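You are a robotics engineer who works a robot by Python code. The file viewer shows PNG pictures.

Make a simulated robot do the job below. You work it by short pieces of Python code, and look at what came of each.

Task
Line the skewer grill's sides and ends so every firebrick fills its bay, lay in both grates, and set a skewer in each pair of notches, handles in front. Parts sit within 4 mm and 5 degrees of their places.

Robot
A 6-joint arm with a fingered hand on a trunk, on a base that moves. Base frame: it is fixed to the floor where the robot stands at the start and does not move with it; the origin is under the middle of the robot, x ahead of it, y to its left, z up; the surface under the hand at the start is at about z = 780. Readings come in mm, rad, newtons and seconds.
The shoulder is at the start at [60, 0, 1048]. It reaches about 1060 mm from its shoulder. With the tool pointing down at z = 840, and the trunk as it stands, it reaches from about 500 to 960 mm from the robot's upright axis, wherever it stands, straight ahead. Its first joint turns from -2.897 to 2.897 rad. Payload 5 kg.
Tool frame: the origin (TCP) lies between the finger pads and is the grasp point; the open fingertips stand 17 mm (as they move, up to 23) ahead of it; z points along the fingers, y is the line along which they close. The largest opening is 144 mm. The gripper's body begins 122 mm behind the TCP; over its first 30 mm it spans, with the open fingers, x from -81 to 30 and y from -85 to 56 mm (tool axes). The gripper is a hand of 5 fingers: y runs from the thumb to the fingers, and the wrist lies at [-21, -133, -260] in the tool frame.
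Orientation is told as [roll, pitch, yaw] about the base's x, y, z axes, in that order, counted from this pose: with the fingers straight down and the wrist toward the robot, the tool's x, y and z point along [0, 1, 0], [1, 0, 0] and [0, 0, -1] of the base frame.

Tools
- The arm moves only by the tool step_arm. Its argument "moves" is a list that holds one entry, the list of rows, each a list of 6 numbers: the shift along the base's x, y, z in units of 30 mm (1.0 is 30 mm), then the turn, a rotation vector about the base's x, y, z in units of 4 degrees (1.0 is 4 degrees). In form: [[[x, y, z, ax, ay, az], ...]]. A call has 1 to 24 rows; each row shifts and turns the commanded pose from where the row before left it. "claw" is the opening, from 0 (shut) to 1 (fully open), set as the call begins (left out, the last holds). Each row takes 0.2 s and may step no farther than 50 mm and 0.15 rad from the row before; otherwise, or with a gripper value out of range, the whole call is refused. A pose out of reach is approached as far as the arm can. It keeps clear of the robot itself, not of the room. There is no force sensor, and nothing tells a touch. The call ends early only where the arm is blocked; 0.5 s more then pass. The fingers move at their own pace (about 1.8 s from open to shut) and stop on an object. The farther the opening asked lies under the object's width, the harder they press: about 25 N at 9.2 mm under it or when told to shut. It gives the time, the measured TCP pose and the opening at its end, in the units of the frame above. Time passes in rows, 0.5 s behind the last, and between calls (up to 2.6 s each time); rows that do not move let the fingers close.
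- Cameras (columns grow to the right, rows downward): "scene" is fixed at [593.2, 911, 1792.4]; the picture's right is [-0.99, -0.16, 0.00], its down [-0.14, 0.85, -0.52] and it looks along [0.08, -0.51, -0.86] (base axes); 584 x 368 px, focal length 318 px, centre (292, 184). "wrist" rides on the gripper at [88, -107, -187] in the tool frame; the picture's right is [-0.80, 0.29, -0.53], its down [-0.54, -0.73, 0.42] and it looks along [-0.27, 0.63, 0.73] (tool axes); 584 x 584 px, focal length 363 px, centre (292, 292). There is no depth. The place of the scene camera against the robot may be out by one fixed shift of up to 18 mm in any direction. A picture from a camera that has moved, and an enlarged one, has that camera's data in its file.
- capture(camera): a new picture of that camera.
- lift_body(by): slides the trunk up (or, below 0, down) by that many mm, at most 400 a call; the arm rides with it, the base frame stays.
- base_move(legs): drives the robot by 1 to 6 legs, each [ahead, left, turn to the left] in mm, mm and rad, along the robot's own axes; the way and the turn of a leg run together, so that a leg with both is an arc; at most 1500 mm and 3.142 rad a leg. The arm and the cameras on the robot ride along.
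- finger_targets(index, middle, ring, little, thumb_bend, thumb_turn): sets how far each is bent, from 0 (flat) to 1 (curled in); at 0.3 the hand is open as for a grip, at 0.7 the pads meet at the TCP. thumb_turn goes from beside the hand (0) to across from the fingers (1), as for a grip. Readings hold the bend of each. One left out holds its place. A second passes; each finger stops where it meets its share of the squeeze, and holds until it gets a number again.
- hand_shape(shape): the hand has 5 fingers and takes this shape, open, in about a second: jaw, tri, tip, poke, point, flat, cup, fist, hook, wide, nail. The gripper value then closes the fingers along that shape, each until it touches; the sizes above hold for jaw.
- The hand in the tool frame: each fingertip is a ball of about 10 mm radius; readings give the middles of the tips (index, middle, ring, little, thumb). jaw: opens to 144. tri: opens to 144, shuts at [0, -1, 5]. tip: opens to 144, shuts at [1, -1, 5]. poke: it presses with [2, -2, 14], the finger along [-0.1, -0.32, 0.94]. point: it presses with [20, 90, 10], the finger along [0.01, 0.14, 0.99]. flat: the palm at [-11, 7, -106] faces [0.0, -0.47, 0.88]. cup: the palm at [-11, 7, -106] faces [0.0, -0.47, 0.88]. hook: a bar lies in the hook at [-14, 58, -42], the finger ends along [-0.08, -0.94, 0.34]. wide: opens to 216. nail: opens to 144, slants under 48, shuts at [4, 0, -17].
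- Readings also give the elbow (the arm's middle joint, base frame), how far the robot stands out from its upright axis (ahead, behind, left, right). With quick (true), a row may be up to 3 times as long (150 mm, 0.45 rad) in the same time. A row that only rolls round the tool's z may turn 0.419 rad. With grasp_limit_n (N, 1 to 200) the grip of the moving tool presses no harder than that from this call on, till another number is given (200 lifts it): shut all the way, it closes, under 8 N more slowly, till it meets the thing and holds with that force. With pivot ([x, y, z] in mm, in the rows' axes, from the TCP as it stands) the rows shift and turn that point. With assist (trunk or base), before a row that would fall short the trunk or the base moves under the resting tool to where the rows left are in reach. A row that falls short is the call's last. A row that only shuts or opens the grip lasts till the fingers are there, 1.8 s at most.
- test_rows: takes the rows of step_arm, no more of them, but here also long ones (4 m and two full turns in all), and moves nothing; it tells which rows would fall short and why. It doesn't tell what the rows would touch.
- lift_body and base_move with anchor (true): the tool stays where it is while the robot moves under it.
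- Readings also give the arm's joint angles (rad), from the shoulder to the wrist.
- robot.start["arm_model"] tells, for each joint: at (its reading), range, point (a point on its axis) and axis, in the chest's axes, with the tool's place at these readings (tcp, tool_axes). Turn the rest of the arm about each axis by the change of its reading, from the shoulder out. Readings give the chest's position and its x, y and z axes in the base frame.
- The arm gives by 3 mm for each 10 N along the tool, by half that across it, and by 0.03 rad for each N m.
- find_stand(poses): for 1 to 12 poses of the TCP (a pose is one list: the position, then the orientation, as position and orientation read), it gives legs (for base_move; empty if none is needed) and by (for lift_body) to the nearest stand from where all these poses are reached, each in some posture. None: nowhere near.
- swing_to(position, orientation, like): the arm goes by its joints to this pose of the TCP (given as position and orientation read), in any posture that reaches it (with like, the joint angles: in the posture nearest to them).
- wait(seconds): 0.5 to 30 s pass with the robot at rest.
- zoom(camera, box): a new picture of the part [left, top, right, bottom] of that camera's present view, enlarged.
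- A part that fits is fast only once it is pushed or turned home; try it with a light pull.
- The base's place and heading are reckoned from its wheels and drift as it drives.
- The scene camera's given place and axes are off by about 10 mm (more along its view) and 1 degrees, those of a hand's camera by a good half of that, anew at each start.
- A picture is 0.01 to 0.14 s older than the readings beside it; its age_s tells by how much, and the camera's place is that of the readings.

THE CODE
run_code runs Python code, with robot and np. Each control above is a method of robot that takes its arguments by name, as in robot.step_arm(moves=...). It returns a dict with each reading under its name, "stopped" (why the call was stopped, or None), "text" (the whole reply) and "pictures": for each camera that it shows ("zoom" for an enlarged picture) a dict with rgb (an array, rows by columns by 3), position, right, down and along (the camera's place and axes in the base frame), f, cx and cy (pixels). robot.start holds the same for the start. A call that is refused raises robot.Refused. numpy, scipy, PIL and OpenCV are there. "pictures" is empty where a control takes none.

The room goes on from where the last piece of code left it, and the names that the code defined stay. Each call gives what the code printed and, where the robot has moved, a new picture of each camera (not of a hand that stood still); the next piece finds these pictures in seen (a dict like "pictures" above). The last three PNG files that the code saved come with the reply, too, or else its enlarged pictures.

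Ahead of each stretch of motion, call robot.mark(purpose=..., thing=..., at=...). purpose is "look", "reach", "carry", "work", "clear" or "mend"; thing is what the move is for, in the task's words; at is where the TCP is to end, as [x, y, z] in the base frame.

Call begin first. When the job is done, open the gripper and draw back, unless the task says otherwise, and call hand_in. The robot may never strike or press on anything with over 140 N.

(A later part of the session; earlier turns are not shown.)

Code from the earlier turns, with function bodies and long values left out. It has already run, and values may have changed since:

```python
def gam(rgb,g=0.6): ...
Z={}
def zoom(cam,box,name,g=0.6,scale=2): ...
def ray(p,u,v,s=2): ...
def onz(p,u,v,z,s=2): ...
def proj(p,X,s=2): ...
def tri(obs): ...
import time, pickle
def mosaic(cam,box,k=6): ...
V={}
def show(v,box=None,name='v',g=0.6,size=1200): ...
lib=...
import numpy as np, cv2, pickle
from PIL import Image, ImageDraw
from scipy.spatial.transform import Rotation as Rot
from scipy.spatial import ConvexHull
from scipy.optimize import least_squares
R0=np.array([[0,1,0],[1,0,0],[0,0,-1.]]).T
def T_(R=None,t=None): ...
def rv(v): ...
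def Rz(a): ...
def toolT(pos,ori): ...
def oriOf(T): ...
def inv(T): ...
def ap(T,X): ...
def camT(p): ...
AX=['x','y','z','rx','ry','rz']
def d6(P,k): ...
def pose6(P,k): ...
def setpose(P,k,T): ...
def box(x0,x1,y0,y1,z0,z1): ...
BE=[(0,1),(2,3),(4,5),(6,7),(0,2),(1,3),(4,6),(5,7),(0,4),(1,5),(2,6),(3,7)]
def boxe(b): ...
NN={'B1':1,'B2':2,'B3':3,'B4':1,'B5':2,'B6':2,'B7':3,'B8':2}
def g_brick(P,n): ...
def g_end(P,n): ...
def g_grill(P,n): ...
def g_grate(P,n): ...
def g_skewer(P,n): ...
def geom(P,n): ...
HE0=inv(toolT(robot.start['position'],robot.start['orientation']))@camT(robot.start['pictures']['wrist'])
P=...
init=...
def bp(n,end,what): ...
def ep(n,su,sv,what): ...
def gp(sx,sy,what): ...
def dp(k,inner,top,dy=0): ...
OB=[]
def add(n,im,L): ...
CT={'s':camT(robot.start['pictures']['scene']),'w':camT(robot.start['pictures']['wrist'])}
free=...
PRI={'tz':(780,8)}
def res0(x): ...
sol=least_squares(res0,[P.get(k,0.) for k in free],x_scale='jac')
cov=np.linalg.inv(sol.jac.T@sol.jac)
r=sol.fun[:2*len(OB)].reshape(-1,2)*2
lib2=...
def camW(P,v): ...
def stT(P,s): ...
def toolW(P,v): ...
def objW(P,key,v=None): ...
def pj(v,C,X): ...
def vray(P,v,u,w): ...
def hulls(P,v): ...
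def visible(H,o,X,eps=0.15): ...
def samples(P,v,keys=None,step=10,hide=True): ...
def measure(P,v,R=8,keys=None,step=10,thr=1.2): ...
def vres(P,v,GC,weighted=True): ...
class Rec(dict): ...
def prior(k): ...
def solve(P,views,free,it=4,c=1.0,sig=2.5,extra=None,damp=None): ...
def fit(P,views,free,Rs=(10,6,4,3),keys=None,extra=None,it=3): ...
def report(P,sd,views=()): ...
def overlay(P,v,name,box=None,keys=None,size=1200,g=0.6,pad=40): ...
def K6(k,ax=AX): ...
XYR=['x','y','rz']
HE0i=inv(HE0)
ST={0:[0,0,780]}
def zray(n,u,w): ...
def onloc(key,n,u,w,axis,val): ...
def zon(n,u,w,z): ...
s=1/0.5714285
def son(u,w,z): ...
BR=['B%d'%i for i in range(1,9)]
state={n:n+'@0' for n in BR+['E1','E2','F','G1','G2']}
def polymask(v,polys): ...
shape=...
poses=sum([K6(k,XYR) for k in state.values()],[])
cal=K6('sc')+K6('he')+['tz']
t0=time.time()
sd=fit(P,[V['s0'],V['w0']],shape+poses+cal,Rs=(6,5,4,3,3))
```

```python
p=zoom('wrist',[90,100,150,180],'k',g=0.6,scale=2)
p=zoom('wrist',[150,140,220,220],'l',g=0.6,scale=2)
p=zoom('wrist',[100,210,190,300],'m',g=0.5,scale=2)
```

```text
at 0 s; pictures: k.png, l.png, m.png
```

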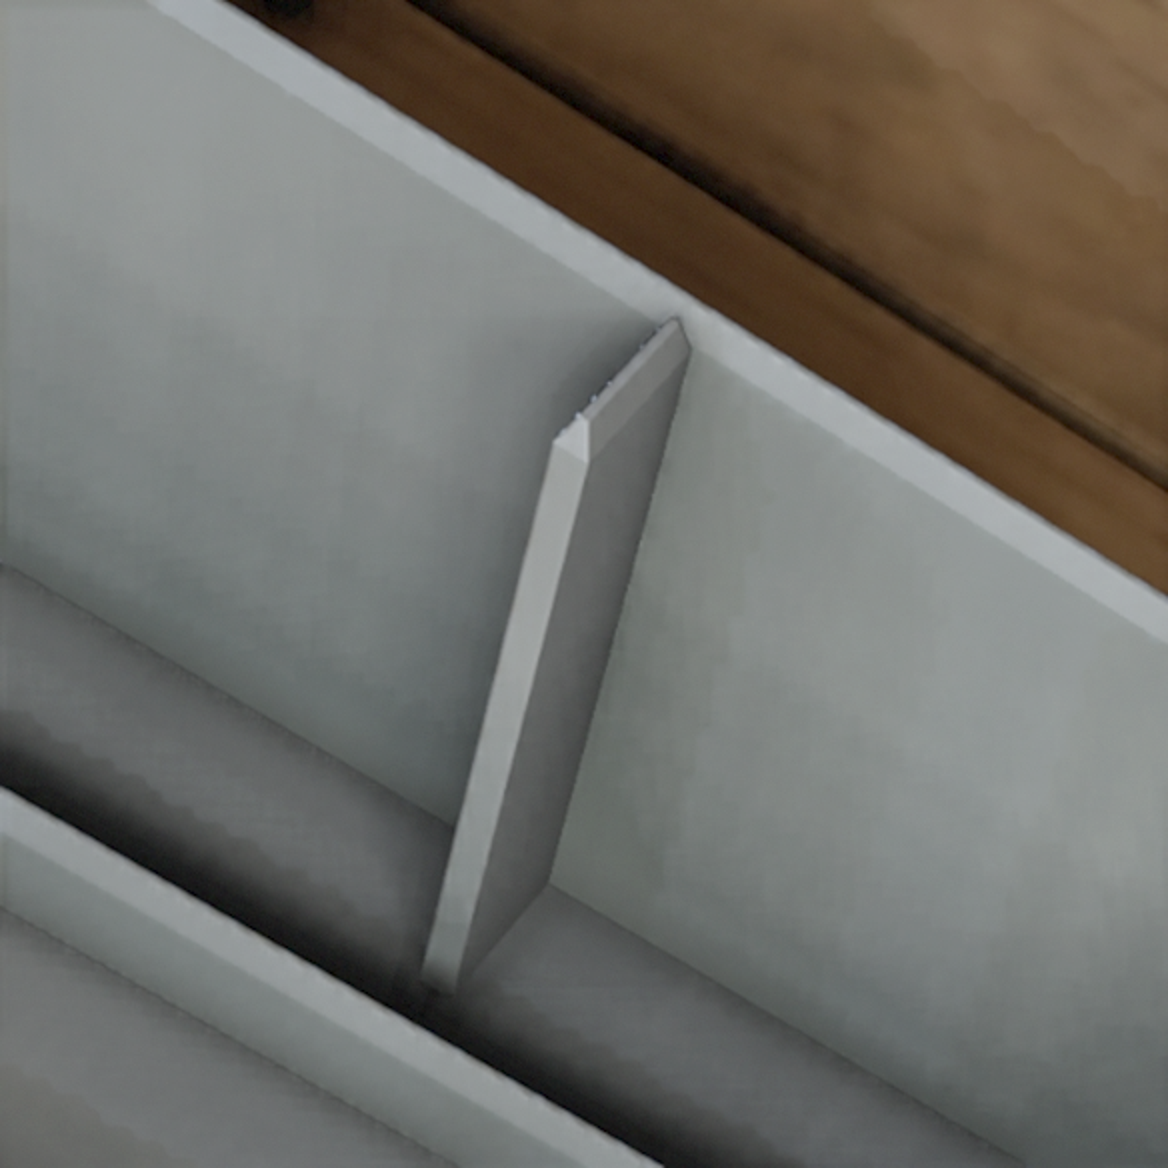

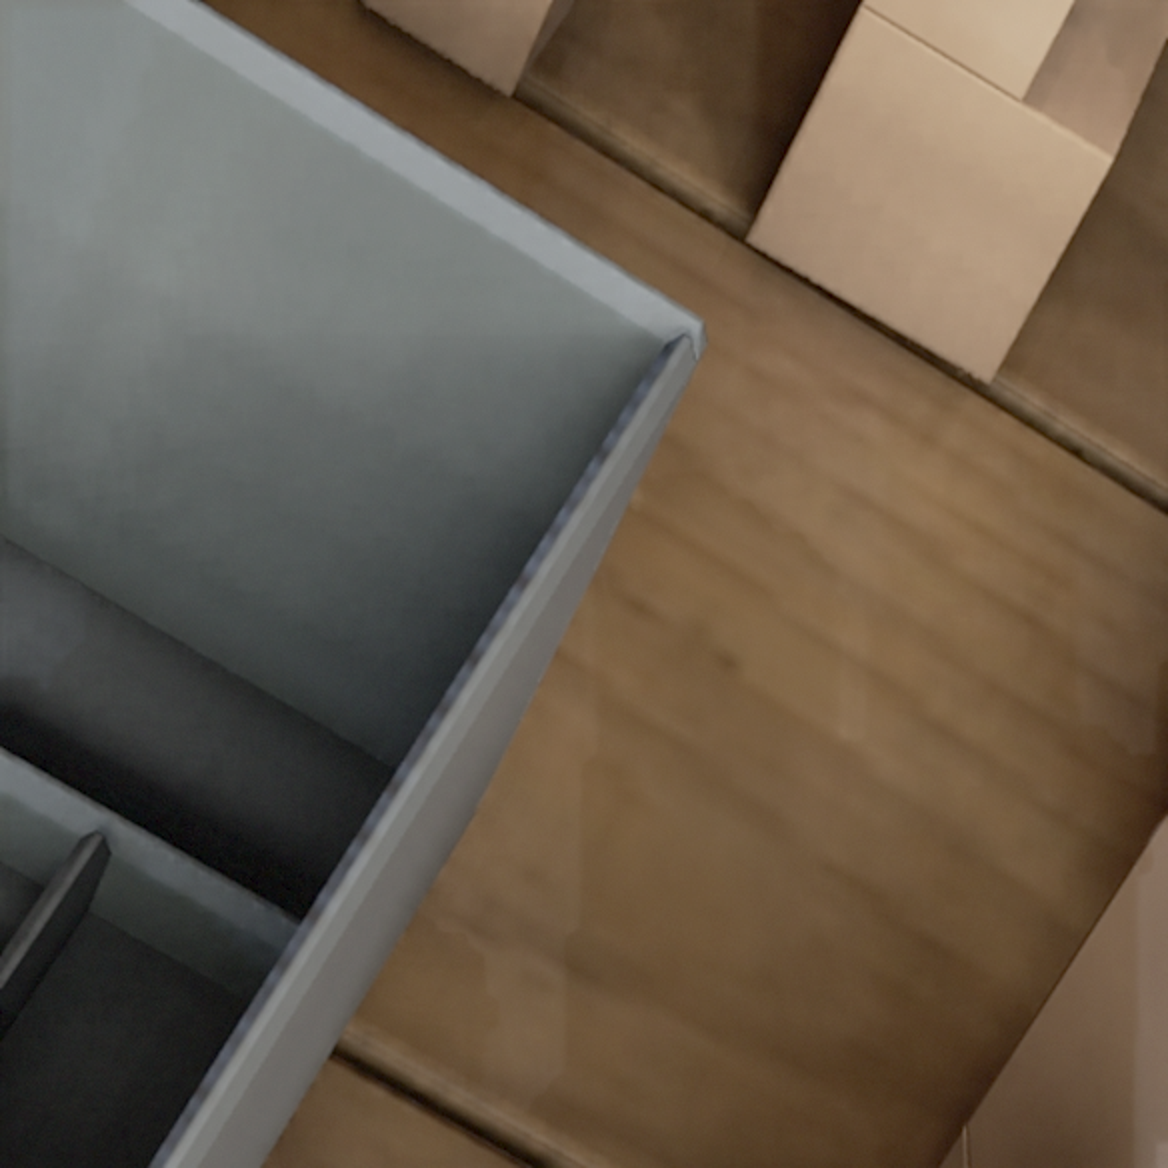

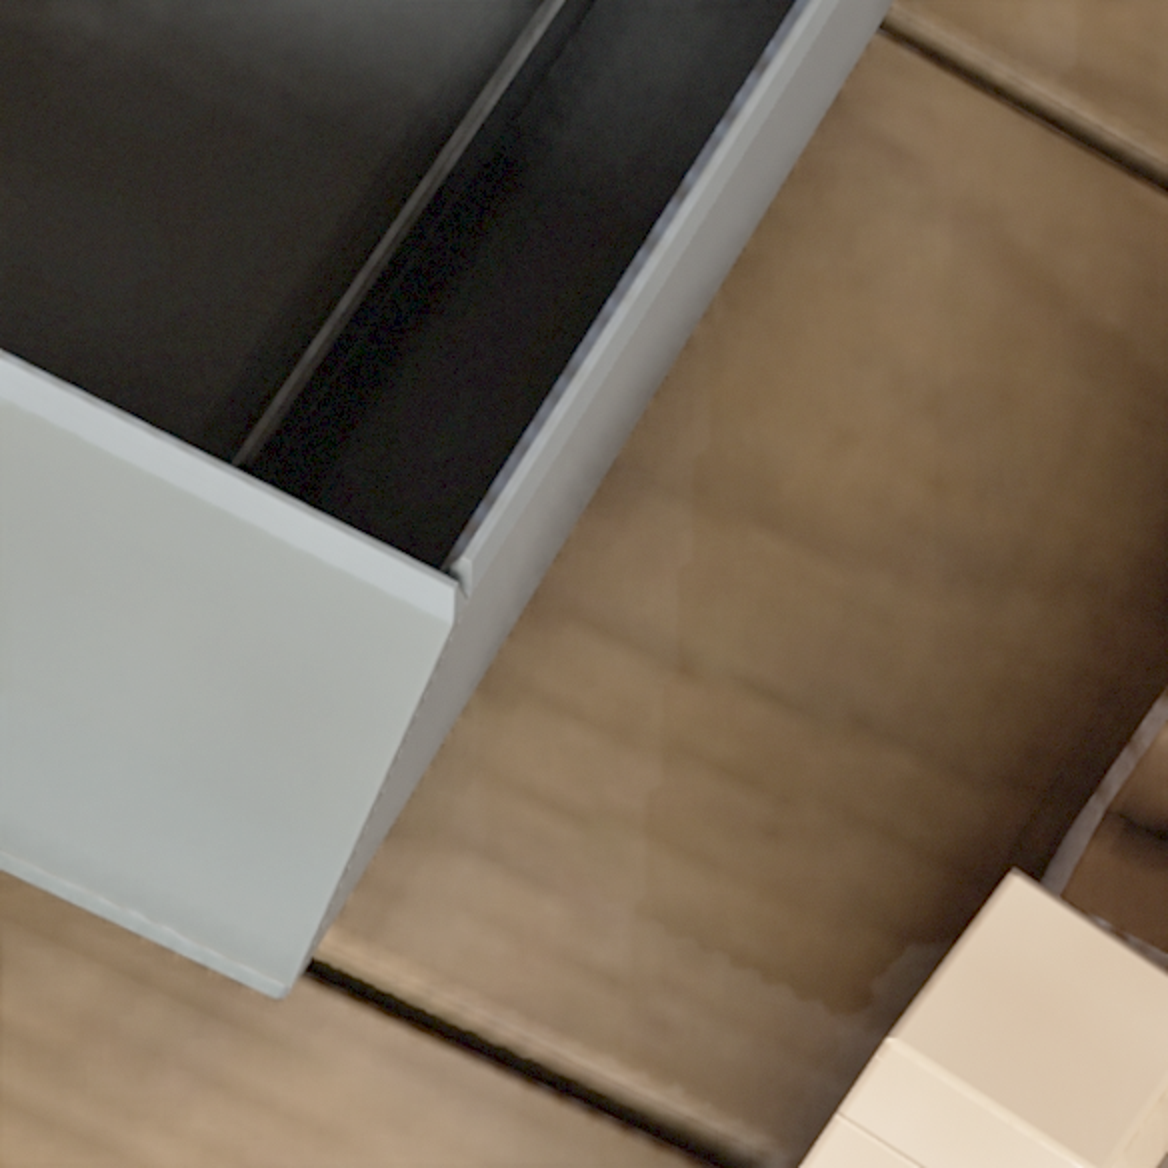

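```python
lib3=r'''
def sheet(x0,x1,y0,y1,z0,z1,tp,ti):
    x0,x1=sorted((x0,x1));y0,y1=sorted((y0,y1))
    b=box(x0,x1,y0,y1,z0,z1-tp);t=box(x0+ti,x1-ti,y0+ti,y1-ti,z1,z1)
    return np.vstack([b,t[::2]]),boxe(b),boxe(t)
def g_grill(P,n):
    W,L,t,zf,zr,zb=[P[k] for k in('gW','gL','gt','gzf','gzr','gzb')];W/=2;L/=2
    cw,rt,rh,ew,dt,dd,dz,tp,ti=[P[k] for k in('cw','rt','rh','ew','dt','dd','dz','tp','ti')]
    parts=[box(-W-t,W+t,-L-t,L+t,zb,zf)]
    E=boxe(box(-W-t,W+t,-L-t,L+t,zb,zr-tp))+boxe(box(-W,W,-L,L,zf,zr-tp))
    for s in(1,-1):
        p,b,tt=sheet(s*W,s*(W+t),-L-t,L+t,zb,zr,tp,ti);parts.append(p);E+=[tt[5],tt[7]]
        p,b,tt=sheet(-W,W,s*L,s*(L+t),zb,zr,tp,ti);parts.append(p);E+=[tt[9],tt[11]]
        p,b,tt=sheet(s*(W-cw-rt),s*(W-cw),-L,L,zf,zf+rh,tp,ti);parts.append(p);E+=b[4:8]+[tt[5],tt[7]]
        p,b,tt=sheet(-W+cw+rt,W-cw-rt,s*(L-ew-rt),s*(L-ew),zf,zf+rh,tp,ti);parts.append(p);E+=b[8:]+[tt[9],tt[11]]
        for i in range(3):
            y=P['d%s%d'%('f' if s>0 else 'n',i)]
            p,b,tt=sheet(s*(W-dd),s*W,y-dt/2,y+dt/2,zf,dz,tp,ti);parts.append(p);E+=b+[tt[9],tt[11]]
    return parts,np.array(E,float)
'''
open('lib3.py','w').write(lib3);exec(lib3)
P.update(gt=3,dt=3,rt=3,tp=3,ti=1.2,gW=168,gL=506,gzr=103.3,dz=101,rh=11,cw=34,ew=22,rhl=50,rhh=37,gzb=30,dd=19)
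for n,L in {'B1':85,'B2':100,'B3':175,'B4':70,'B5':145,'B6':130,'B7':160,'B8':115}.items(): P[n+'.L']=L
P['T']=20
shape=[k for k in shape if not k.endswith('.L') and k not in('T','gt','dt','rt')]+['tp']
sd=fit(P,[V['s0'],V['w0']],shape+poses+cal,Rs=(5,4,3,3,2.5))
report(P,sd,[V['s0'],V['w0']])
overlay(P,V['s0'],'v1',box=[620,530,1050,1000]);overlay(P,V['s0'],'v2',box=[620,900,1050,1370]);overlay(P,V['w0'],'v3',box=[0,300,850,1200])
```

```text
H=113.44(0.28)  T2=31.99(0.12)  H2=38.89(0.28)  nw=9.47(0.18)  nd=14.17(0.29)  nc=2.94(0.16)  nch=3.04(0.25)  eL=126.06(0.57)  el=95.17(0.79)  eH=99.24(0.38)  eh=40.77(0.70)  eT=19.94(0.20)  gW=170.20(0.28)  gL=506.71(0.81)  gzf=32.94(0.39)  gzr=102.64(0.42)  gzb=29.37(0.45)  cw=33.80(0.17)  rh=12.03(0.25)  ew=22.54(0.28)  dd=19.36(0.26)  dz=102.32(0.71)  df0=-165.41(0.36)  df1=0.88(1.08)  df2=102.92(1.01)  dn0=-120.45(0.46)  dn1=58.23(1.05)  dn2=133.24(1.09)  rW=123.36(0.38)  rL=228.01(0.57)  rH=7.06(0.36)  rhl=48.62(0.66)  rht=9.99(0.49)  rhh=33.25(0.43)  B1.n0=1.38(1.35)  B2.n0=-37.61(0.19)  B2.n1=22.25(0.21)  B3.n0=-60.20(0.21)  B3.n1=-0.23(0.23)  B3.n2=59.75(0.32)  B4.n0=-7.21(0.39)  B5.n0=-30.59(0.66)  B5.n1=29.64(0.59)  B6.n0=-23.06(0.54)  B6.n1=37.06(0.58)  B7.n0=-52.37(0.52)  B7.n1=7.69(0.56)  B7.n2=67.69(0.58)  B8.n0=-44.19(0.60)  B8.n1=15.74(0.59)  tp=3.47(0.19)  B1@0.x=589.82(2.49)  B1@0.y=-309.16(2.05)  B1@0.rz=181.81(0.43)  B2@0.x=591.38(2.09)  B2@0.y=-122.33(2.01)  B2@0.rz=-2.13(0.29)  B3@0.x=701.29(2.16)  B3@0.y=-162.61(1.94)  B3@0.rz=184.72(0.25)  B4@0.x=752.25(2.04)  B4@0.y=-79.64(1.94)  B4@0.rz=-63.16(0.37)  B5@0.x=914.98(2.09)  B5@0.y=-96.91(2.09)  B5@0.rz=101.09(0.26)  B6@0.x=983.67(1.98)  B6@0.y=27.12(2.20)  B6@0.rz=-80.48(0.26)  B7@0.x=917.00(2.59)  B7@0.y=493.86(2.16)  B7@0.rz=-83.25(0.33)  B8@0.x=873.91(2.85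)  B8@0.y=589.83(2.16)  B8@0.rz=1.65(0.35)  E1@0.x=961.31(1.97)  E1@0.y=61.27(2.16)  E1@0.rz=96.24(0.27)  E2@0.x=949.23(2.86)  E2@0.y=587.59(2.25)  E2@0.rz=6.12(0.37)  F@0.x=673.14(2.04)  F@0.y=238.19(1.95)  F@0.rz=6.21(0.23)  G1@0.x=913.31(2.31)  G1@0.y=-210.18(2.13)  G1@0.rz=87.05(0.31)  G2@0.x=938.82(2.16)  G2@0.y=298.16(2.15)  G2@0.rz=6.06(0.29)  sc.x=13.77(4.15)  sc.y=5.59(2.82)  sc.z=-10.90(3.48)  sc.rx=-0.45(0.06)  sc.ry=0.88(0.13)  sc.rz=-0.21(0.20)  he.x=-0.74(2.77)  he.y=0.41(2.35)  he.z=2.73(2.96)  he.rx=0.32(0.13)  he.ry=0.36(0.11)  he.rz=0.31(0.17)  tz=788.18(3.51)
  s0 B1@0 n79 med0.43; B2@0 n85 med0.34; B3@0 n122 med0.38; B4@0 n57 med0.42; B5@0 n144 med0.43; B6@0 n86 med0.35; B7@0 n154 med0.21; B8@0 n126 med0.30; E1@0 n91 med0.24; E2@0 n98 med0.54; F@0 n1718 med0.63; G1@0 n73 med0.36; G2@0 n165 med0.34
  w0 B1@0 n92 med0.28; B2@0 n224 med0.28; B3@0 n344 med0.26; B4@0 n104 med0.38; B5@0 n176 med0.27; B6@0 n163 med0.20; E1@0 n123 med0.23; F@0 n1256 med0.37; G1@0 n146 med0.50; G2@0 n157 med0.33
v1 box [620, 530, 1050, 1000] scale 2.553
v2 box [620, 900, 1050, 1370] scale 2.553
v3 box [0, 300, 850, 1200] scale 1.333
at 0 s; pictures: v1.png, v2.png, v3.png
```

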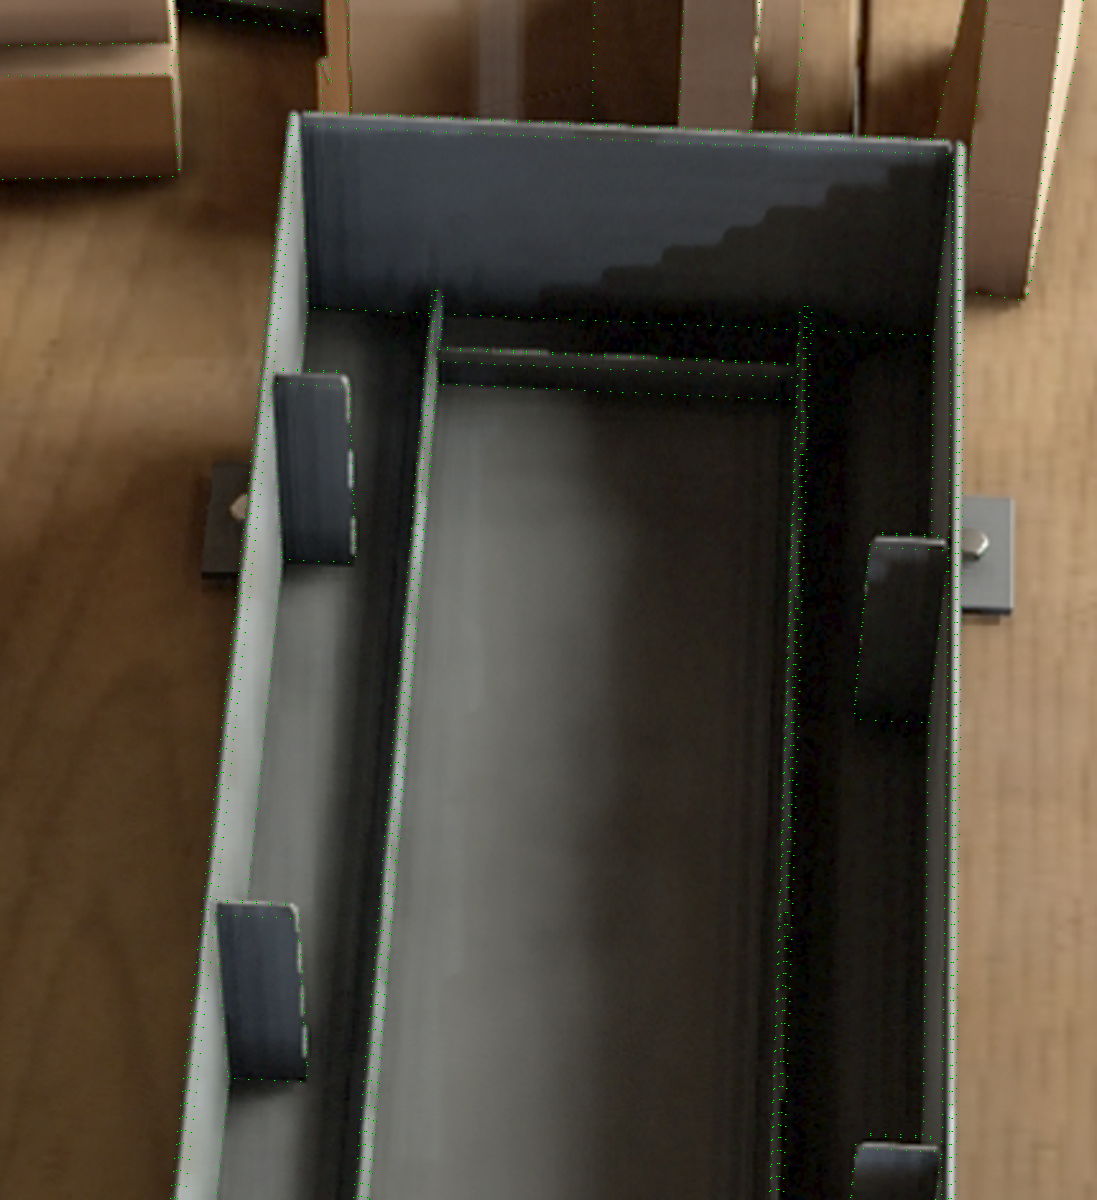

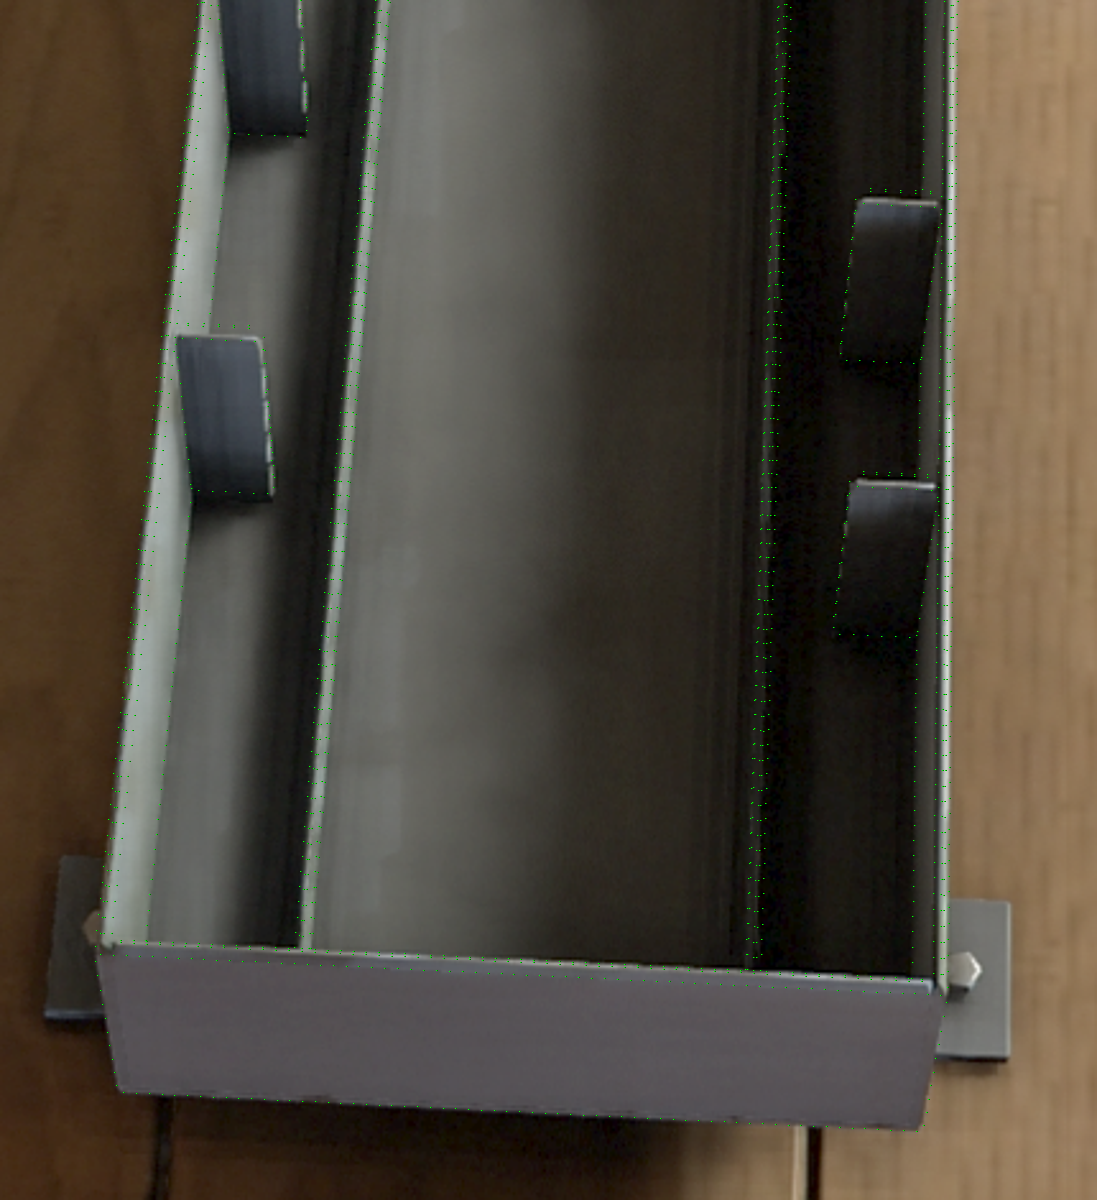

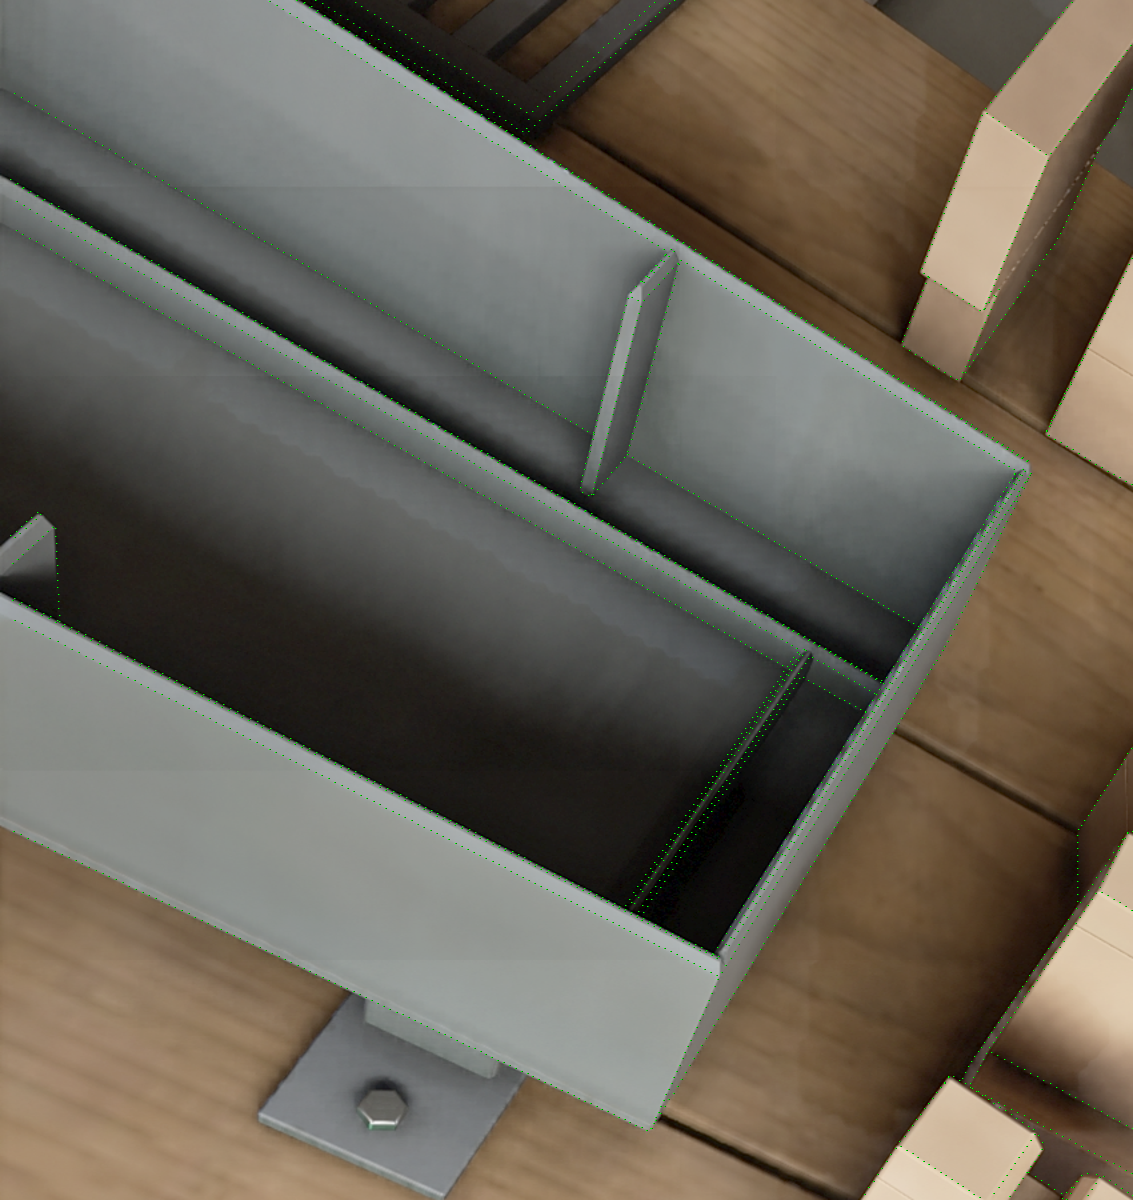

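```python
P.update(gL=506,df0=-164.75,df1=0,df2=104.75,dn0=-119.75,dn1=60,dn2=134.75,dz=102.6,gW=170,T2=32,rh=12,gzf=33,gzr=102.7,tp=3.3)
AM=robot.start['arm_model']
lib4=r'''
JI=[0,1,3,4,5,6]
QA=np.array(AM['at'])[JI];QR=np.array(AM['range'])[JI];QP=np.array(AM['point'])[JI];QX=np.array(AM['axis'])[JI];QX/=np.linalg.norm(QX,axis=1)[:,None]
TA=T_(np.array(AM['tool_axes']).T,AM['tcp'])
def fk(q,full=False):
    T=np.eye(4);pts=[];axs=[]
    for i in range(6):
        pts.append(ap(T,QP[i]));axs.append(T[:3,:3]@QX[i])
        R=rv(QX[i]*(q[i]-QA[i]));T=T@T_(R,QP[i]-R@QP[i])
    return (T@TA,np.array(pts),np.array(axs)) if full else T@TA
def ik(Tg,q0,n=60):
    q=np.array(q0,float)
    for _ in range(n):
        T,pts,axs=fk(q,True)
        e=np.r_[Tg[:3,3]-T[:3,3],300*Rot.from_matrix(Tg[:3,:3]@T[:3,:3].T).as_rotvec()]
        if np.abs(e).max()<0.05: break
        J=np.vstack([np.cross(axs,T[:3,3]-pts).T,300*axs.T])
        dq=J.T@np.linalg.solve(J@J.T+25*np.eye(6),e);m=np.abs(dq).max()
        q=q+dq*min(1,0.2/m)
    return q,np.abs(e).max()
def TP(x,y,z,psi): return T_(Rz(np.radians(psi))@R0,[x,y,z])
def row(Ta,Tb): return list((Tb[:3,3]-Ta[:3,3])/30)+list(np.degrees(Rot.from_matrix(Tb[:3,:3]@Ta[:3,:3].T).as_rotvec())/4)
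def lerp(Ta,Tb,s): return T_(rv(Rot.from_matrix(Tb[:3,:3]@Ta[:3,:3].T).as_rotvec()*s)@Ta[:3,:3],Ta[:3,3]+(Tb[:3,3]-Ta[:3,3])*s)
def rows_of(Ts): return [[float(x) for x in row(a,b)] for a,b in zip(Ts[:-1],Ts[1:])]
'''
open('lib4.py','w').write(lib4);exec(lib4)
Tn=toolT(robot.start['position'],robot.start['orientation'])
for seq in [[TP(430,0,1010,6),TP(430,0,915,6)],[TP(400,-100,1010,6),TP(400,130,1010,6),TP(400,130,915,6)],[TP(470,0,1010,6),TP(470,0,915,6)],
            [TP(601,-122,1000,80),TP(601,-122,1000,178),TP(601,-122,884,178)],[TP(601,-122,1000,-90),TP(601,-122,1000,-182),TP(601,-122,884,-182)]]:
    r=robot.test_rows(moves=[rows_of([Tn]+seq)]);print(r['text']);
    q=QA.copy();Tp=Tn
    for T in seq:
        for s in np.linspace(0,1,12): q,e=ik(T_(None,[0,0,-1048.3])@lerp(Tp,T,s),q)
        Tp=T;print('   ',np.round(q,2).tolist(),round(e,2))
p=zoom('scene',[340,0,584,280],'n',scale=2)
```

```text
would fall short: row 2 (row 2: joint 3 at its end (1 is at the shoulder); short by 45.0 mm and 0.0 rad; the last pose is in reach with the trunk moved by -50.0 mm; with assist the robot looks for a place from which the rows are in reach)
fingertips at the last pose, as now bent (base frame): [[511.0, 18.0, 910.0], [514.0, -7.0, 909.0], [518.0, -30.0, 915.0], [517.0, -52.0, 941.0], [349.0, -8.0, 912.0]]
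    [0.14, -0.57, 2.47, 0.07, 0.72, -0.6] 0.0
    [0.14, -0.43, 2.63, 0.36, 0.39, -0.74] 0.0
would fall short: row 1, 2, 3 (row 1: the arm would meet the robot's body; short by 48.0 mm and 0.035 rad; the last pose is in reach with the trunk moved by -450.0 mm; with assist the robot looks for a place from which the rows are in reach)
fingertips at the last pose, as now bent (base frame): [[481.0, 148.0, 910.0], [484.0, 123.0, 909.0], [488.0, 100.0, 915.0], [487.0, 78.0, 941.0], [319.0, 122.0, 912.0]]
    [0.57, -0.54, 2.46, 0.32, 0.91, -1.23] 0.0
    [-0.42, -0.61, 2.5, -0.51, 0.77, 0.31] 0.0
    [-0.42, -0.47, 2.66, -0.65, 0.44, 0.65] 0.0
every row is in reach
fingertips at the last pose, as now bent (base frame): [[551.0, 18.0, 910.0], [554.0, -7.0, 909.0], [558.0, -30.0, 915.0], [557.0, -52.0, 941.0], [389.0, -8.0, 912.0]]
    [0.12, -0.43, 2.38, 0.08, 0.66, -0.57] 0.0
    [0.12, -0.29, 2.53, 0.39, 0.35, -0.73] 0.0
would fall short: row 2, 3 (row 2: joint 6 at its end (1 is at the shoulder); short by 3.0 mm and 1.239 rad; another posture of the arm reaches the last pose; with assist the robot looks for a place from which the rows are in reach)
fingertips at the last pose, as now bent (base frame): [[521.0, -128.0, 879.0], [521.0, -103.0, 878.0], [520.0, -80.0, 884.0], [524.0, -58.0, 910.0], [685.0, -124.0, 881.0]]
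    [0.44, 0.47, 1.41, 0.06, 1.79, -2.52] 0.0
    [0.15, 0.76, 0.95, -1.43, 2.92, -4.63] 0.0
    [0.15, 0.83, 1.12, -0.93, 2.32, -4.11] 0.0
every row is in reach
fingertips at the last pose, as now bent (base frame): [[521.0, -128.0, 879.0], [521.0, -103.0, 878.0], [520.0, -80.0, 884.0], [524.0, -58.0, 910.0], [685.0, -124.0, 881.0]]
    [-0.02, 0.25, 1.71, -1.12, 1.51, 1.39] 0.01
    [0.15, 0.76, 0.95, -1.43, 2.92, 1.66] 0.0
    [0.15, 0.83, 1.12, -0.93, 2.32, 2.17] 0.0
at 0 s; pictures: scene, wrist, n.png
```

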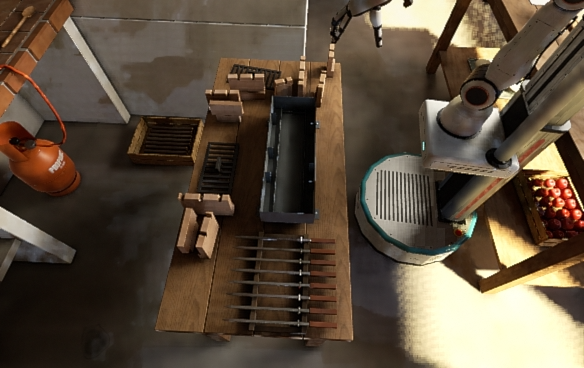

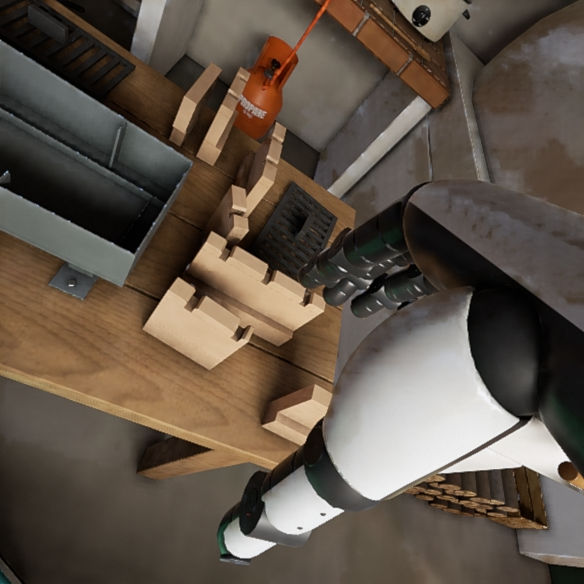

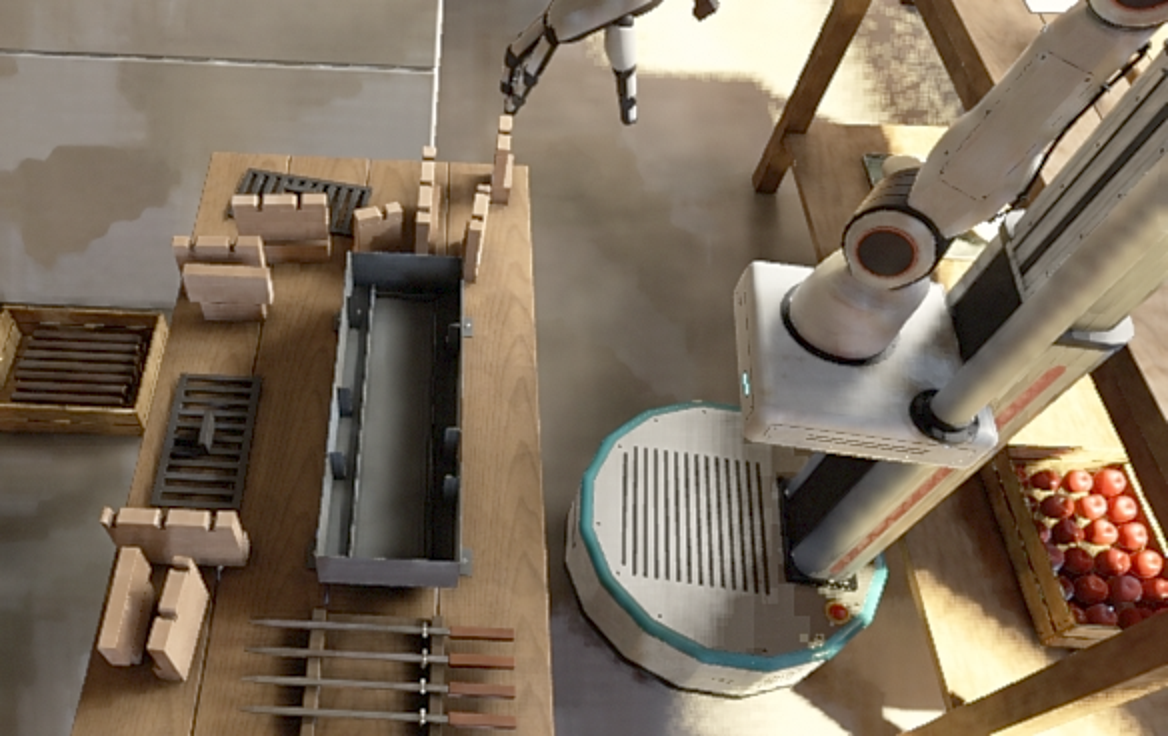

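```python
TF=objW(P,'F@0');fa=np.degrees(P['F@0.rz'])
BAY={'B1':(1,-209.6),'B7':(1,-82.4),'B2':(1,52.4),'B5':(1,179.6),'B6':(-1,-187.1),'B3':(-1,-29.9),'B4':(-1,97.4),'B8':(-1,194.6)}
def bctr(n): return ap(objW(P,n+'@0'),[10 if n[0]=='B' else 0,0,0])[:2]
tasks={}
for n,(a,b) in {'B1':(1.8,6.2),'B2':(-182.1,6.2),'B2x':(-2.1,-173.8),'B3':(-175.3,6.2),'B3x':(4.7,-173.8),'B4':(-63.2,6.2),'B5':(-78.9,6.2),'B6':(-80.5,6.2),'B7':(96.75,6.2),'B7x':(-83.25,-173.8),'B8':(1.65,6.2)}.items():
    s,y=BAY[n[:2]];p=bctr(n[:2]);g=ap(TF,[s*74,y,0])
    tasks[n]=[TP(*p,884,a),TP(*p,1030,a),TP(*g[:2],1050,b),TP(*g[:2],917,b)]
for n,a,b,y in [('E1',-83.8,-83.8,-242),('E2',6.1,-83.8,242),('E2x',6.1,96.2,242)]:
    p=bctr(n[:2]);g=ap(TF,[0,y,0]);tasks[n]=[TP(*p,874,a),TP(*p,1040,a),TP(*g[:2],1040,b),TP(*g[:2],907,b)]
for n,a,b,y in [('G1',-93,6.2,-115),('G2',6.1,6.2,115)]:
    p=bctr(n[:2]);g=ap(TF,[0,y,0]);tasks[n]=[TP(*p,815,a),TP(*p,985,a),TP(*g[:2],985,b),TP(*g[:2],887,b)]
for n,a in[('S',-83.8),('Sx',96.2)]:
    tasks[n+'0']=[TP(640,558,835,a),TP(640,558,950,a),TP(690,29,970,a),TP(690,29,923,a)]
    tasks[n+'7']=[TP(613,805,835,a),TP(613,805,950,a),TP(645,447,970,a),TP(645,447,923,a)]
def comfort(Ts,bx,by,dz,verbose=False):
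    B=inv(T_(None,[bx,by,1048.3+dz]));m=9
    for T in Ts:
        T=B@T;psi=np.arctan2(T[1,1],T[0,1]);
        if psi>2.3: psi-=2*np.pi
        az=np.arctan2(T[1,3],T[0,3])
        q=np.array([-az,0.2,1.8,0,1.2,-0.55-(psi-az)*.9])
        q,e=ik(T,q,25)
        mm=min(q[2]-0.45,2.5-q[2],(q[4]-0.35),2.8-q[4],q[1]+0.5,2.9-abs(q[5]),2.7-abs(q[3])) if e<0.5 else -1
        if verbose: print('    ',np.round(q,2).tolist(),round(e,1))
        m=min(m,mm)
    return m
print('station',*['%5s'%k for k in tasks])
for st in [(0,0,0),(0,0,100),(80,0,0),(80,100,0),(80,200,0),(80,300,0),(80,200,80),(130,0,0),(170,0,0),(170,100,0),(170,200,0),(170,280,0),(170,380,0),(200,280,0),(170,280,-60),(130,450,0),(150,550,0)]:
    print(st,*['%5.2f'%comfort(Ts,*st) for Ts in tasks.values()])
```

```text
station    B1    B2   B2x    B3   B3x    B4    B5    B6    B7   B7x    B8    E1    E2   E2x    G1    G2    S0    S7   Sx0   Sx7
(0, 0, 0)  0.14 -1.00 -1.00 -1.00 -1.00  0.22 -1.00 -1.00 -1.00 -1.00 -1.00 -1.00 -1.00 -1.00 -1.00 -1.00 -1.00 -1.00 -0.15 -1.00
(0, 0, 100) -0.08  0.07 -1.00 -1.00  0.00  0.05 -1.00 -1.00 -1.00 -1.00 -1.00 -1.00 -1.00 -1.00 -1.00 -1.00 -1.00 -1.00  0.16 -1.00
(80, 0, 0)  0.04  0.18 -1.00 -1.00 -0.08  0.25 -0.15 -1.00 -1.00 -1.00 -1.00 -1.00 -1.00 -1.00 -1.00  0.20 -1.00 -1.00  0.35 -1.00
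(80, 100, 0)  0.11  0.07 -1.00 -1.00  0.04  0.10 -0.25 -1.00 -1.00 -1.00 -1.00 -1.00 -1.00 -1.00 -1.00  0.05 -0.14 -1.00  0.18 -1.00
(80, 200, 0)  0.24 -0.01 -1.00 -1.00  0.09 -0.03 -1.00 -1.00 -1.00 -1.00  0.10 -1.00 -1.00 -1.00 -1.00 -0.10  0.65 -1.00  0.00  0.51
(80, 300, 0)  0.24 -1.00 -1.00 -1.00  0.12 -0.04 -1.00 -1.00 -1.00 -1.00 -0.03 -1.00 -0.15 -0.15 -1.00 -0.14  0.73 -1.00 -0.23  0.53
(80, 200, 80)  0.09 -0.21 -1.00 -1.00  0.33 -0.23 -0.08 -1.00 -1.00 -1.00 -0.04 -1.00 -1.00 -1.00 -1.00 -0.22  0.63 -1.00  0.03  0.54
(130, 0, 0) -0.01  0.18 -1.00  0.04  0.13  0.29  0.37 -1.00 -1.00 -1.00 -1.00 -1.00 -1.00 -1.00 -0.13  0.18 -1.00 -1.00  0.32 -1.00
(170, 0, 0) -0.04  0.18 -1.00  0.00  0.15  0.22  0.37 -0.12 -1.00 -1.00 -1.00 -0.06 -1.00 -1.00 -0.13  0.11 -1.00 -1.00  0.29 -1.00
(170, 100, 0)  0.06  0.04 -1.00 -0.11  0.29  0.02  0.22 -0.05 -1.00 -1.00  0.19  0.24 -1.00 -1.00 -0.14 -0.02  0.40 -1.00  0.12  0.39
(170, 200, 0)  0.21 -0.05 -1.00 -0.12  0.31 -0.12  0.07  0.08 -1.00 -1.00 -0.01  0.29  0.38  0.38  0.03 -0.09  0.39 -1.00 -0.06  0.45
(170, 280, 0)  0.33 -0.03 -1.00 -1.00  0.33 -0.16 -0.02 -0.05 -0.24 -1.00 -0.13  0.24  0.25  0.25 -1.00 -0.17  0.44 -0.12 -0.20  0.43
(170, 380, 0) -1.00  0.04 -0.23 -1.00  0.37 -0.12 -0.06 -1.00 -0.07 -1.00 -0.19 -0.04  0.12  0.12 -1.00 -0.05  0.52  0.39 -0.44  0.34
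(200, 280, 0)  0.34 -0.04 -0.01 -0.13  0.36 -0.25 -0.02  0.17  0.15 -0.05 -0.19  0.39  0.20  0.20  0.08 -0.15  0.35  0.10 -0.23  0.38
(170, 280, -60)  0.46 -0.04 -1.00 -1.00 -0.04 -0.15  0.15 -1.00 -1.00 -1.00 -0.10 -0.20  0.37  0.37 -1.00  0.05  0.51 -1.00 -0.26  0.53
(130, 450, 0) -1.00 -1.00 -1.00 -1.00 -1.00  0.05 -1.00 -1.00 -1.00 -1.00 -0.07 -1.00  0.15  0.15 -1.00  0.06  0.50  0.43 -1.00  0.23
(150, 550, 0) -1.00 -1.00 -1.00 -1.00 -1.00  0.18 -1.00 -1.00 -1.00 -1.00 -0.01 -1.00  0.10  0.10 -1.00  0.25  0.31  0.31 -1.00  0.04
at 0 s; pictures: none, as the robot has not moved
```

```python
lib5=r'''
class S_: pass
def note(r):
    G.r=r;G.T=toolT(r['position'],r['orientation']);G.q=np.array(r['joint angles'])[JI];G.chest=np.array(r['chest position']);G.cax=np.array(r['chest axes']).T
    G.log.append({k:v for k,v in r.items() if k not in('pictures','text')})
    print('t=%.1f pos'%r['t'],r['position'],'ori',np.round(np.degrees(r['orientation']),2).tolist(),'gap',r['finger_gap'],'q',np.round(G.q,2).tolist(),'chest',r['chest position'],'STOP '+str(r['stopped']) if r['stopped'] else '')
    return r
def curve(W,rad=40,n=60):
    if np.isscalar(rad): rad=[rad]*len(W)
    def dist(a,b): return max(np.linalg.norm(b[:3,3]-a[:3,3]),1e-6)
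    out=[];prev=W[0]
    for i in range(1,len(W)):
        if i==len(W)-1: out+=[lerp(prev,W[i],s) for s in np.linspace(0,1,n)];break
        l0,l1=dist(W[i-1],W[i]),dist(W[i],W[i+1]);r=rad[i-1]
        a=lerp(W[i],W[i-1],min(r/l0,0.5 if i>1 else 0.9));b=lerp(W[i],W[i+1],min(r/l1,0.5 if i<len(W)-2 else 0.9))
        out+=[lerp(prev,a,s) for s in np.linspace(0,1,n)]
        out+=[lerp(lerp(a,W[i],s),lerp(W[i],b,s),s) for s in np.linspace(0,1,n//2)];prev=b
    return out
def timed(C,v=42,w=0.13,v0=0.3,v1=0.25,acc=0.3):
    d=[max(np.linalg.norm(b[:3,3]-a[:3,3])/v,np.linalg.norm(cv2.Rodrigues(b[:3,:3]@a[:3,:3].T)[0])/w) for a,b in zip(C[:-1],C[1:])]
    s=np.r_[0,np.cumsum(d)];L=s[-1]
    if L<1e-6: return [C[0],C[-1]]
    for n in range(1,200):
        i=np.arange(n);sp=np.minimum(1,np.minimum(v0+acc*i,v1+acc*(n-1-i)))
        if sp.sum()>=L: break
    u=np.cumsum(sp)*L/sp.sum();out=[C[0]]
    for x in u:
        j=min(max(np.searchsorted(s,x),1),len(s)-1);out.append(lerp(C[j-1],C[j],min(1,(x-s[j-1])/max(s[j]-s[j-1],1e-9))))
    return out
def w2o(T): return inv(stT(P,G.st))@T
def nowW(): return G.Tw if G.Tw is not None else stT(P,G.st)@G.T
def plan(W,rad=40,**k): return timed(curve([nowW()]+list(W),rad),**k)
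def check(Ts):
    q=G.q.copy();B=inv(T_(G.cax,G.chest));Q=[];E=0
    for T in Ts: q,e=ik(B@w2o(T),q);Q.append(q);E=max(E,e)
    Q=np.array(Q);print('rows',len(Ts)-1,'ikerr %.1f'%E,'qmin',Q.min(0).round(2).tolist(),'qmax',Q.max(0).round(2).tolist(),'max dq',np.abs(np.diff(Q,axis=0)).max().round(2))
    R=rows_of([w2o(T) for T in Ts]);step=max(1,int(np.ceil(len(R)/24)))
    sub=Ts[::step]+([Ts[-1]] if (len(Ts)-1)%step else [])
    t=robot.test_rows(moves=[rows_of([w2o(T) for T in sub])])['text'].split('\n')[0];print(t)
    return t.startswith('every')
def run(Ts,tail=0,**k):
    R=rows_of([w2o(T) for T in Ts])+[[0.]*6]*tail
    n=int(np.ceil(len(R)/24));m=int(np.ceil(len(R)/n))
    for i in range(0,len(R),m):
        r=note(robot.step_arm(moves=[R[i:i+m]],**k));k={a:b for a,b in k.items() if a=='assist'}
        if r['stopped']: print(r['text']);G.Tw=None;return r
    G.Tw=Ts[-1]
    e=inv(Ts[-1])@stT(P,G.st)@G.T
    print('  reading-goal (world)',(stT(P,G.st)@G.T-Ts[-1])[:3,3].round(1),'rot deg',np.degrees(Ts[-1][:3,:3]@Rot.from_matrix(e[:3,:3]).as_rotvec()).round(2).tolist())
    return r
def mark(p,thing,T): robot.mark(purpose=p,thing=thing,at=[round(float(x),1) for x in w2o(T)[:3,3]])
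def up(T,dz): return T_(None,[0,0,dz])@T
def atz(T,z): return up(T,z-T[2,3])
def wlook(name,mask=None,box=[0,0,578,578],k=4):
    v=mosaic('wrist',box,k);v.update(name=name,T=camT(v),st=G.st,objs=list(state.values()),read=G.log[-1]);V[name]=v
    if mask is not None: v['mask']=polymask(v,mask)
    return v
def slook(name,box,k=6):
    v=mosaic('scene',box,k);v.update(name=name,T=camT(v),st=G.st,objs=[o for o in state.values() if '@h' not in o]);V[name]=v;return v
def save(): pickle.dump(dict(P=P,state=state,ST=ST),open('state.pkl','wb'))
'''
open('lib5.py','w').write(lib5);exec(lib5)
G=S_();G.log=[];G.st=0;G.Tw=None;note(robot.start)
def graspT(n,flip,depth=22,dv=0,du=0):
    T=objW(P,state[n]);H=P['H'] if n[0]=='B' else P['eH']
    c=[10 if n[0]=='B' else 0,0,H-depth+5]
    R=Rz(np.pi if flip else 0)@R0
    return T@T_(R,c)@T_(None,[dv+2,du,0])
Tg=graspT('B1',True);print(Tg[:3,3],np.degrees(oriOf(Tg)))
Tpre=up(Tg,60)
Ts=plan([T_(None,[-15,20,55])@Tpre,Tpre],rad=50)
if check(Ts):
    mark('reach','firebrick (85 mm)',Tg)
    r=note(robot.hand_shape(shape='tri'));print(r['fingertips'],r['bend'])
    r=run(Ts,claw=0.33);print(r['text'])
```

```text
t=0.0 pos [495.8, -160.7, 1053.7] ori [0.06, 0.0, -0.11] gap 143.5 q [0.54, -0.25, 2.13, 0.24, 0.87, -1.03] chest [-0.3, 0.3, 1048.3] 
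[ 579.8 -307.5  884.6] [0.  0.  1.8]
rows 8 ikerr 0.0 qmin [0.54, -0.25, 1.81, 0.24, 0.78, -1.43] qmax [0.71, 0.28, 2.13, 0.51, 0.87, -1.03] max dq 0.1
every row is in reach
t=0.9 pos [495.7, -160.7, 1053.8] ori [-0.06, 0.0, -0.11] gap 142.2 q [0.54, -0.25, 2.13, 0.24, 0.87, -1.03] chest [-0.4, 0.3, 1048.3] 
[[12.3, 81.2, 4.9], [-13.0, 82.2, 6.0], [-35.8, -10.5, -76.1], [-52.0, -12.7, -78.9], [0.2, -83.0, 2.3]] [0.31, 0.3, 0.94, 0.92, 0.31, 0.97]
t=3.6 pos [581.5, -306.6, 945.9] ori [0.11, -0.06, 1.6] gap 46.9 q [0.71, 0.28, 1.81, 0.51, 0.78, -1.43] chest [1.2, -0.0, 1047.8] 
  reading-goal (world) [1.7 0.9 1.3] rot deg [0.12, -0.05, -0.2]
t: 3.6
position: [581.5, -306.6, 945.9]
orientation: [0.002, -0.001, 0.028]
finger_gap: 46.9
shape: tri
bend: [0.57, 0.57, 0.95, 0.96, 0.57, 1.0]
fingertips: [[12.2, 33.0, 5.6], [-13.3, 33.6, 5.9], [-36.2, -9.6, -77.9], [-51.4, -10.3, -87.3], [0.2, -34.9, 3.7]]
joint angles: [0.709, 0.281, 0.0, 1.813, 0.511, 0.778, -1.426]
elbow: [165.2, -88.8, 1377.6]
joints allow a turn about the tool's z of: [0.349, -1.396]
trunk travel left (down, up): [-457.0, 133.0]
robot x, y, heading: [-2.7, -1.9, 0.0]
stands out: [669.0, 319.0, 319.0, 395.0]
chest position: [1.2, -0.0, 1047.8]
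chest axes: [[1.0, 0.0, -0.0008], [0.0, 1.0, 0.0005], [0.0008, -0.0005, 1.0]]
at 4 s; pictures: scene, wrist
```

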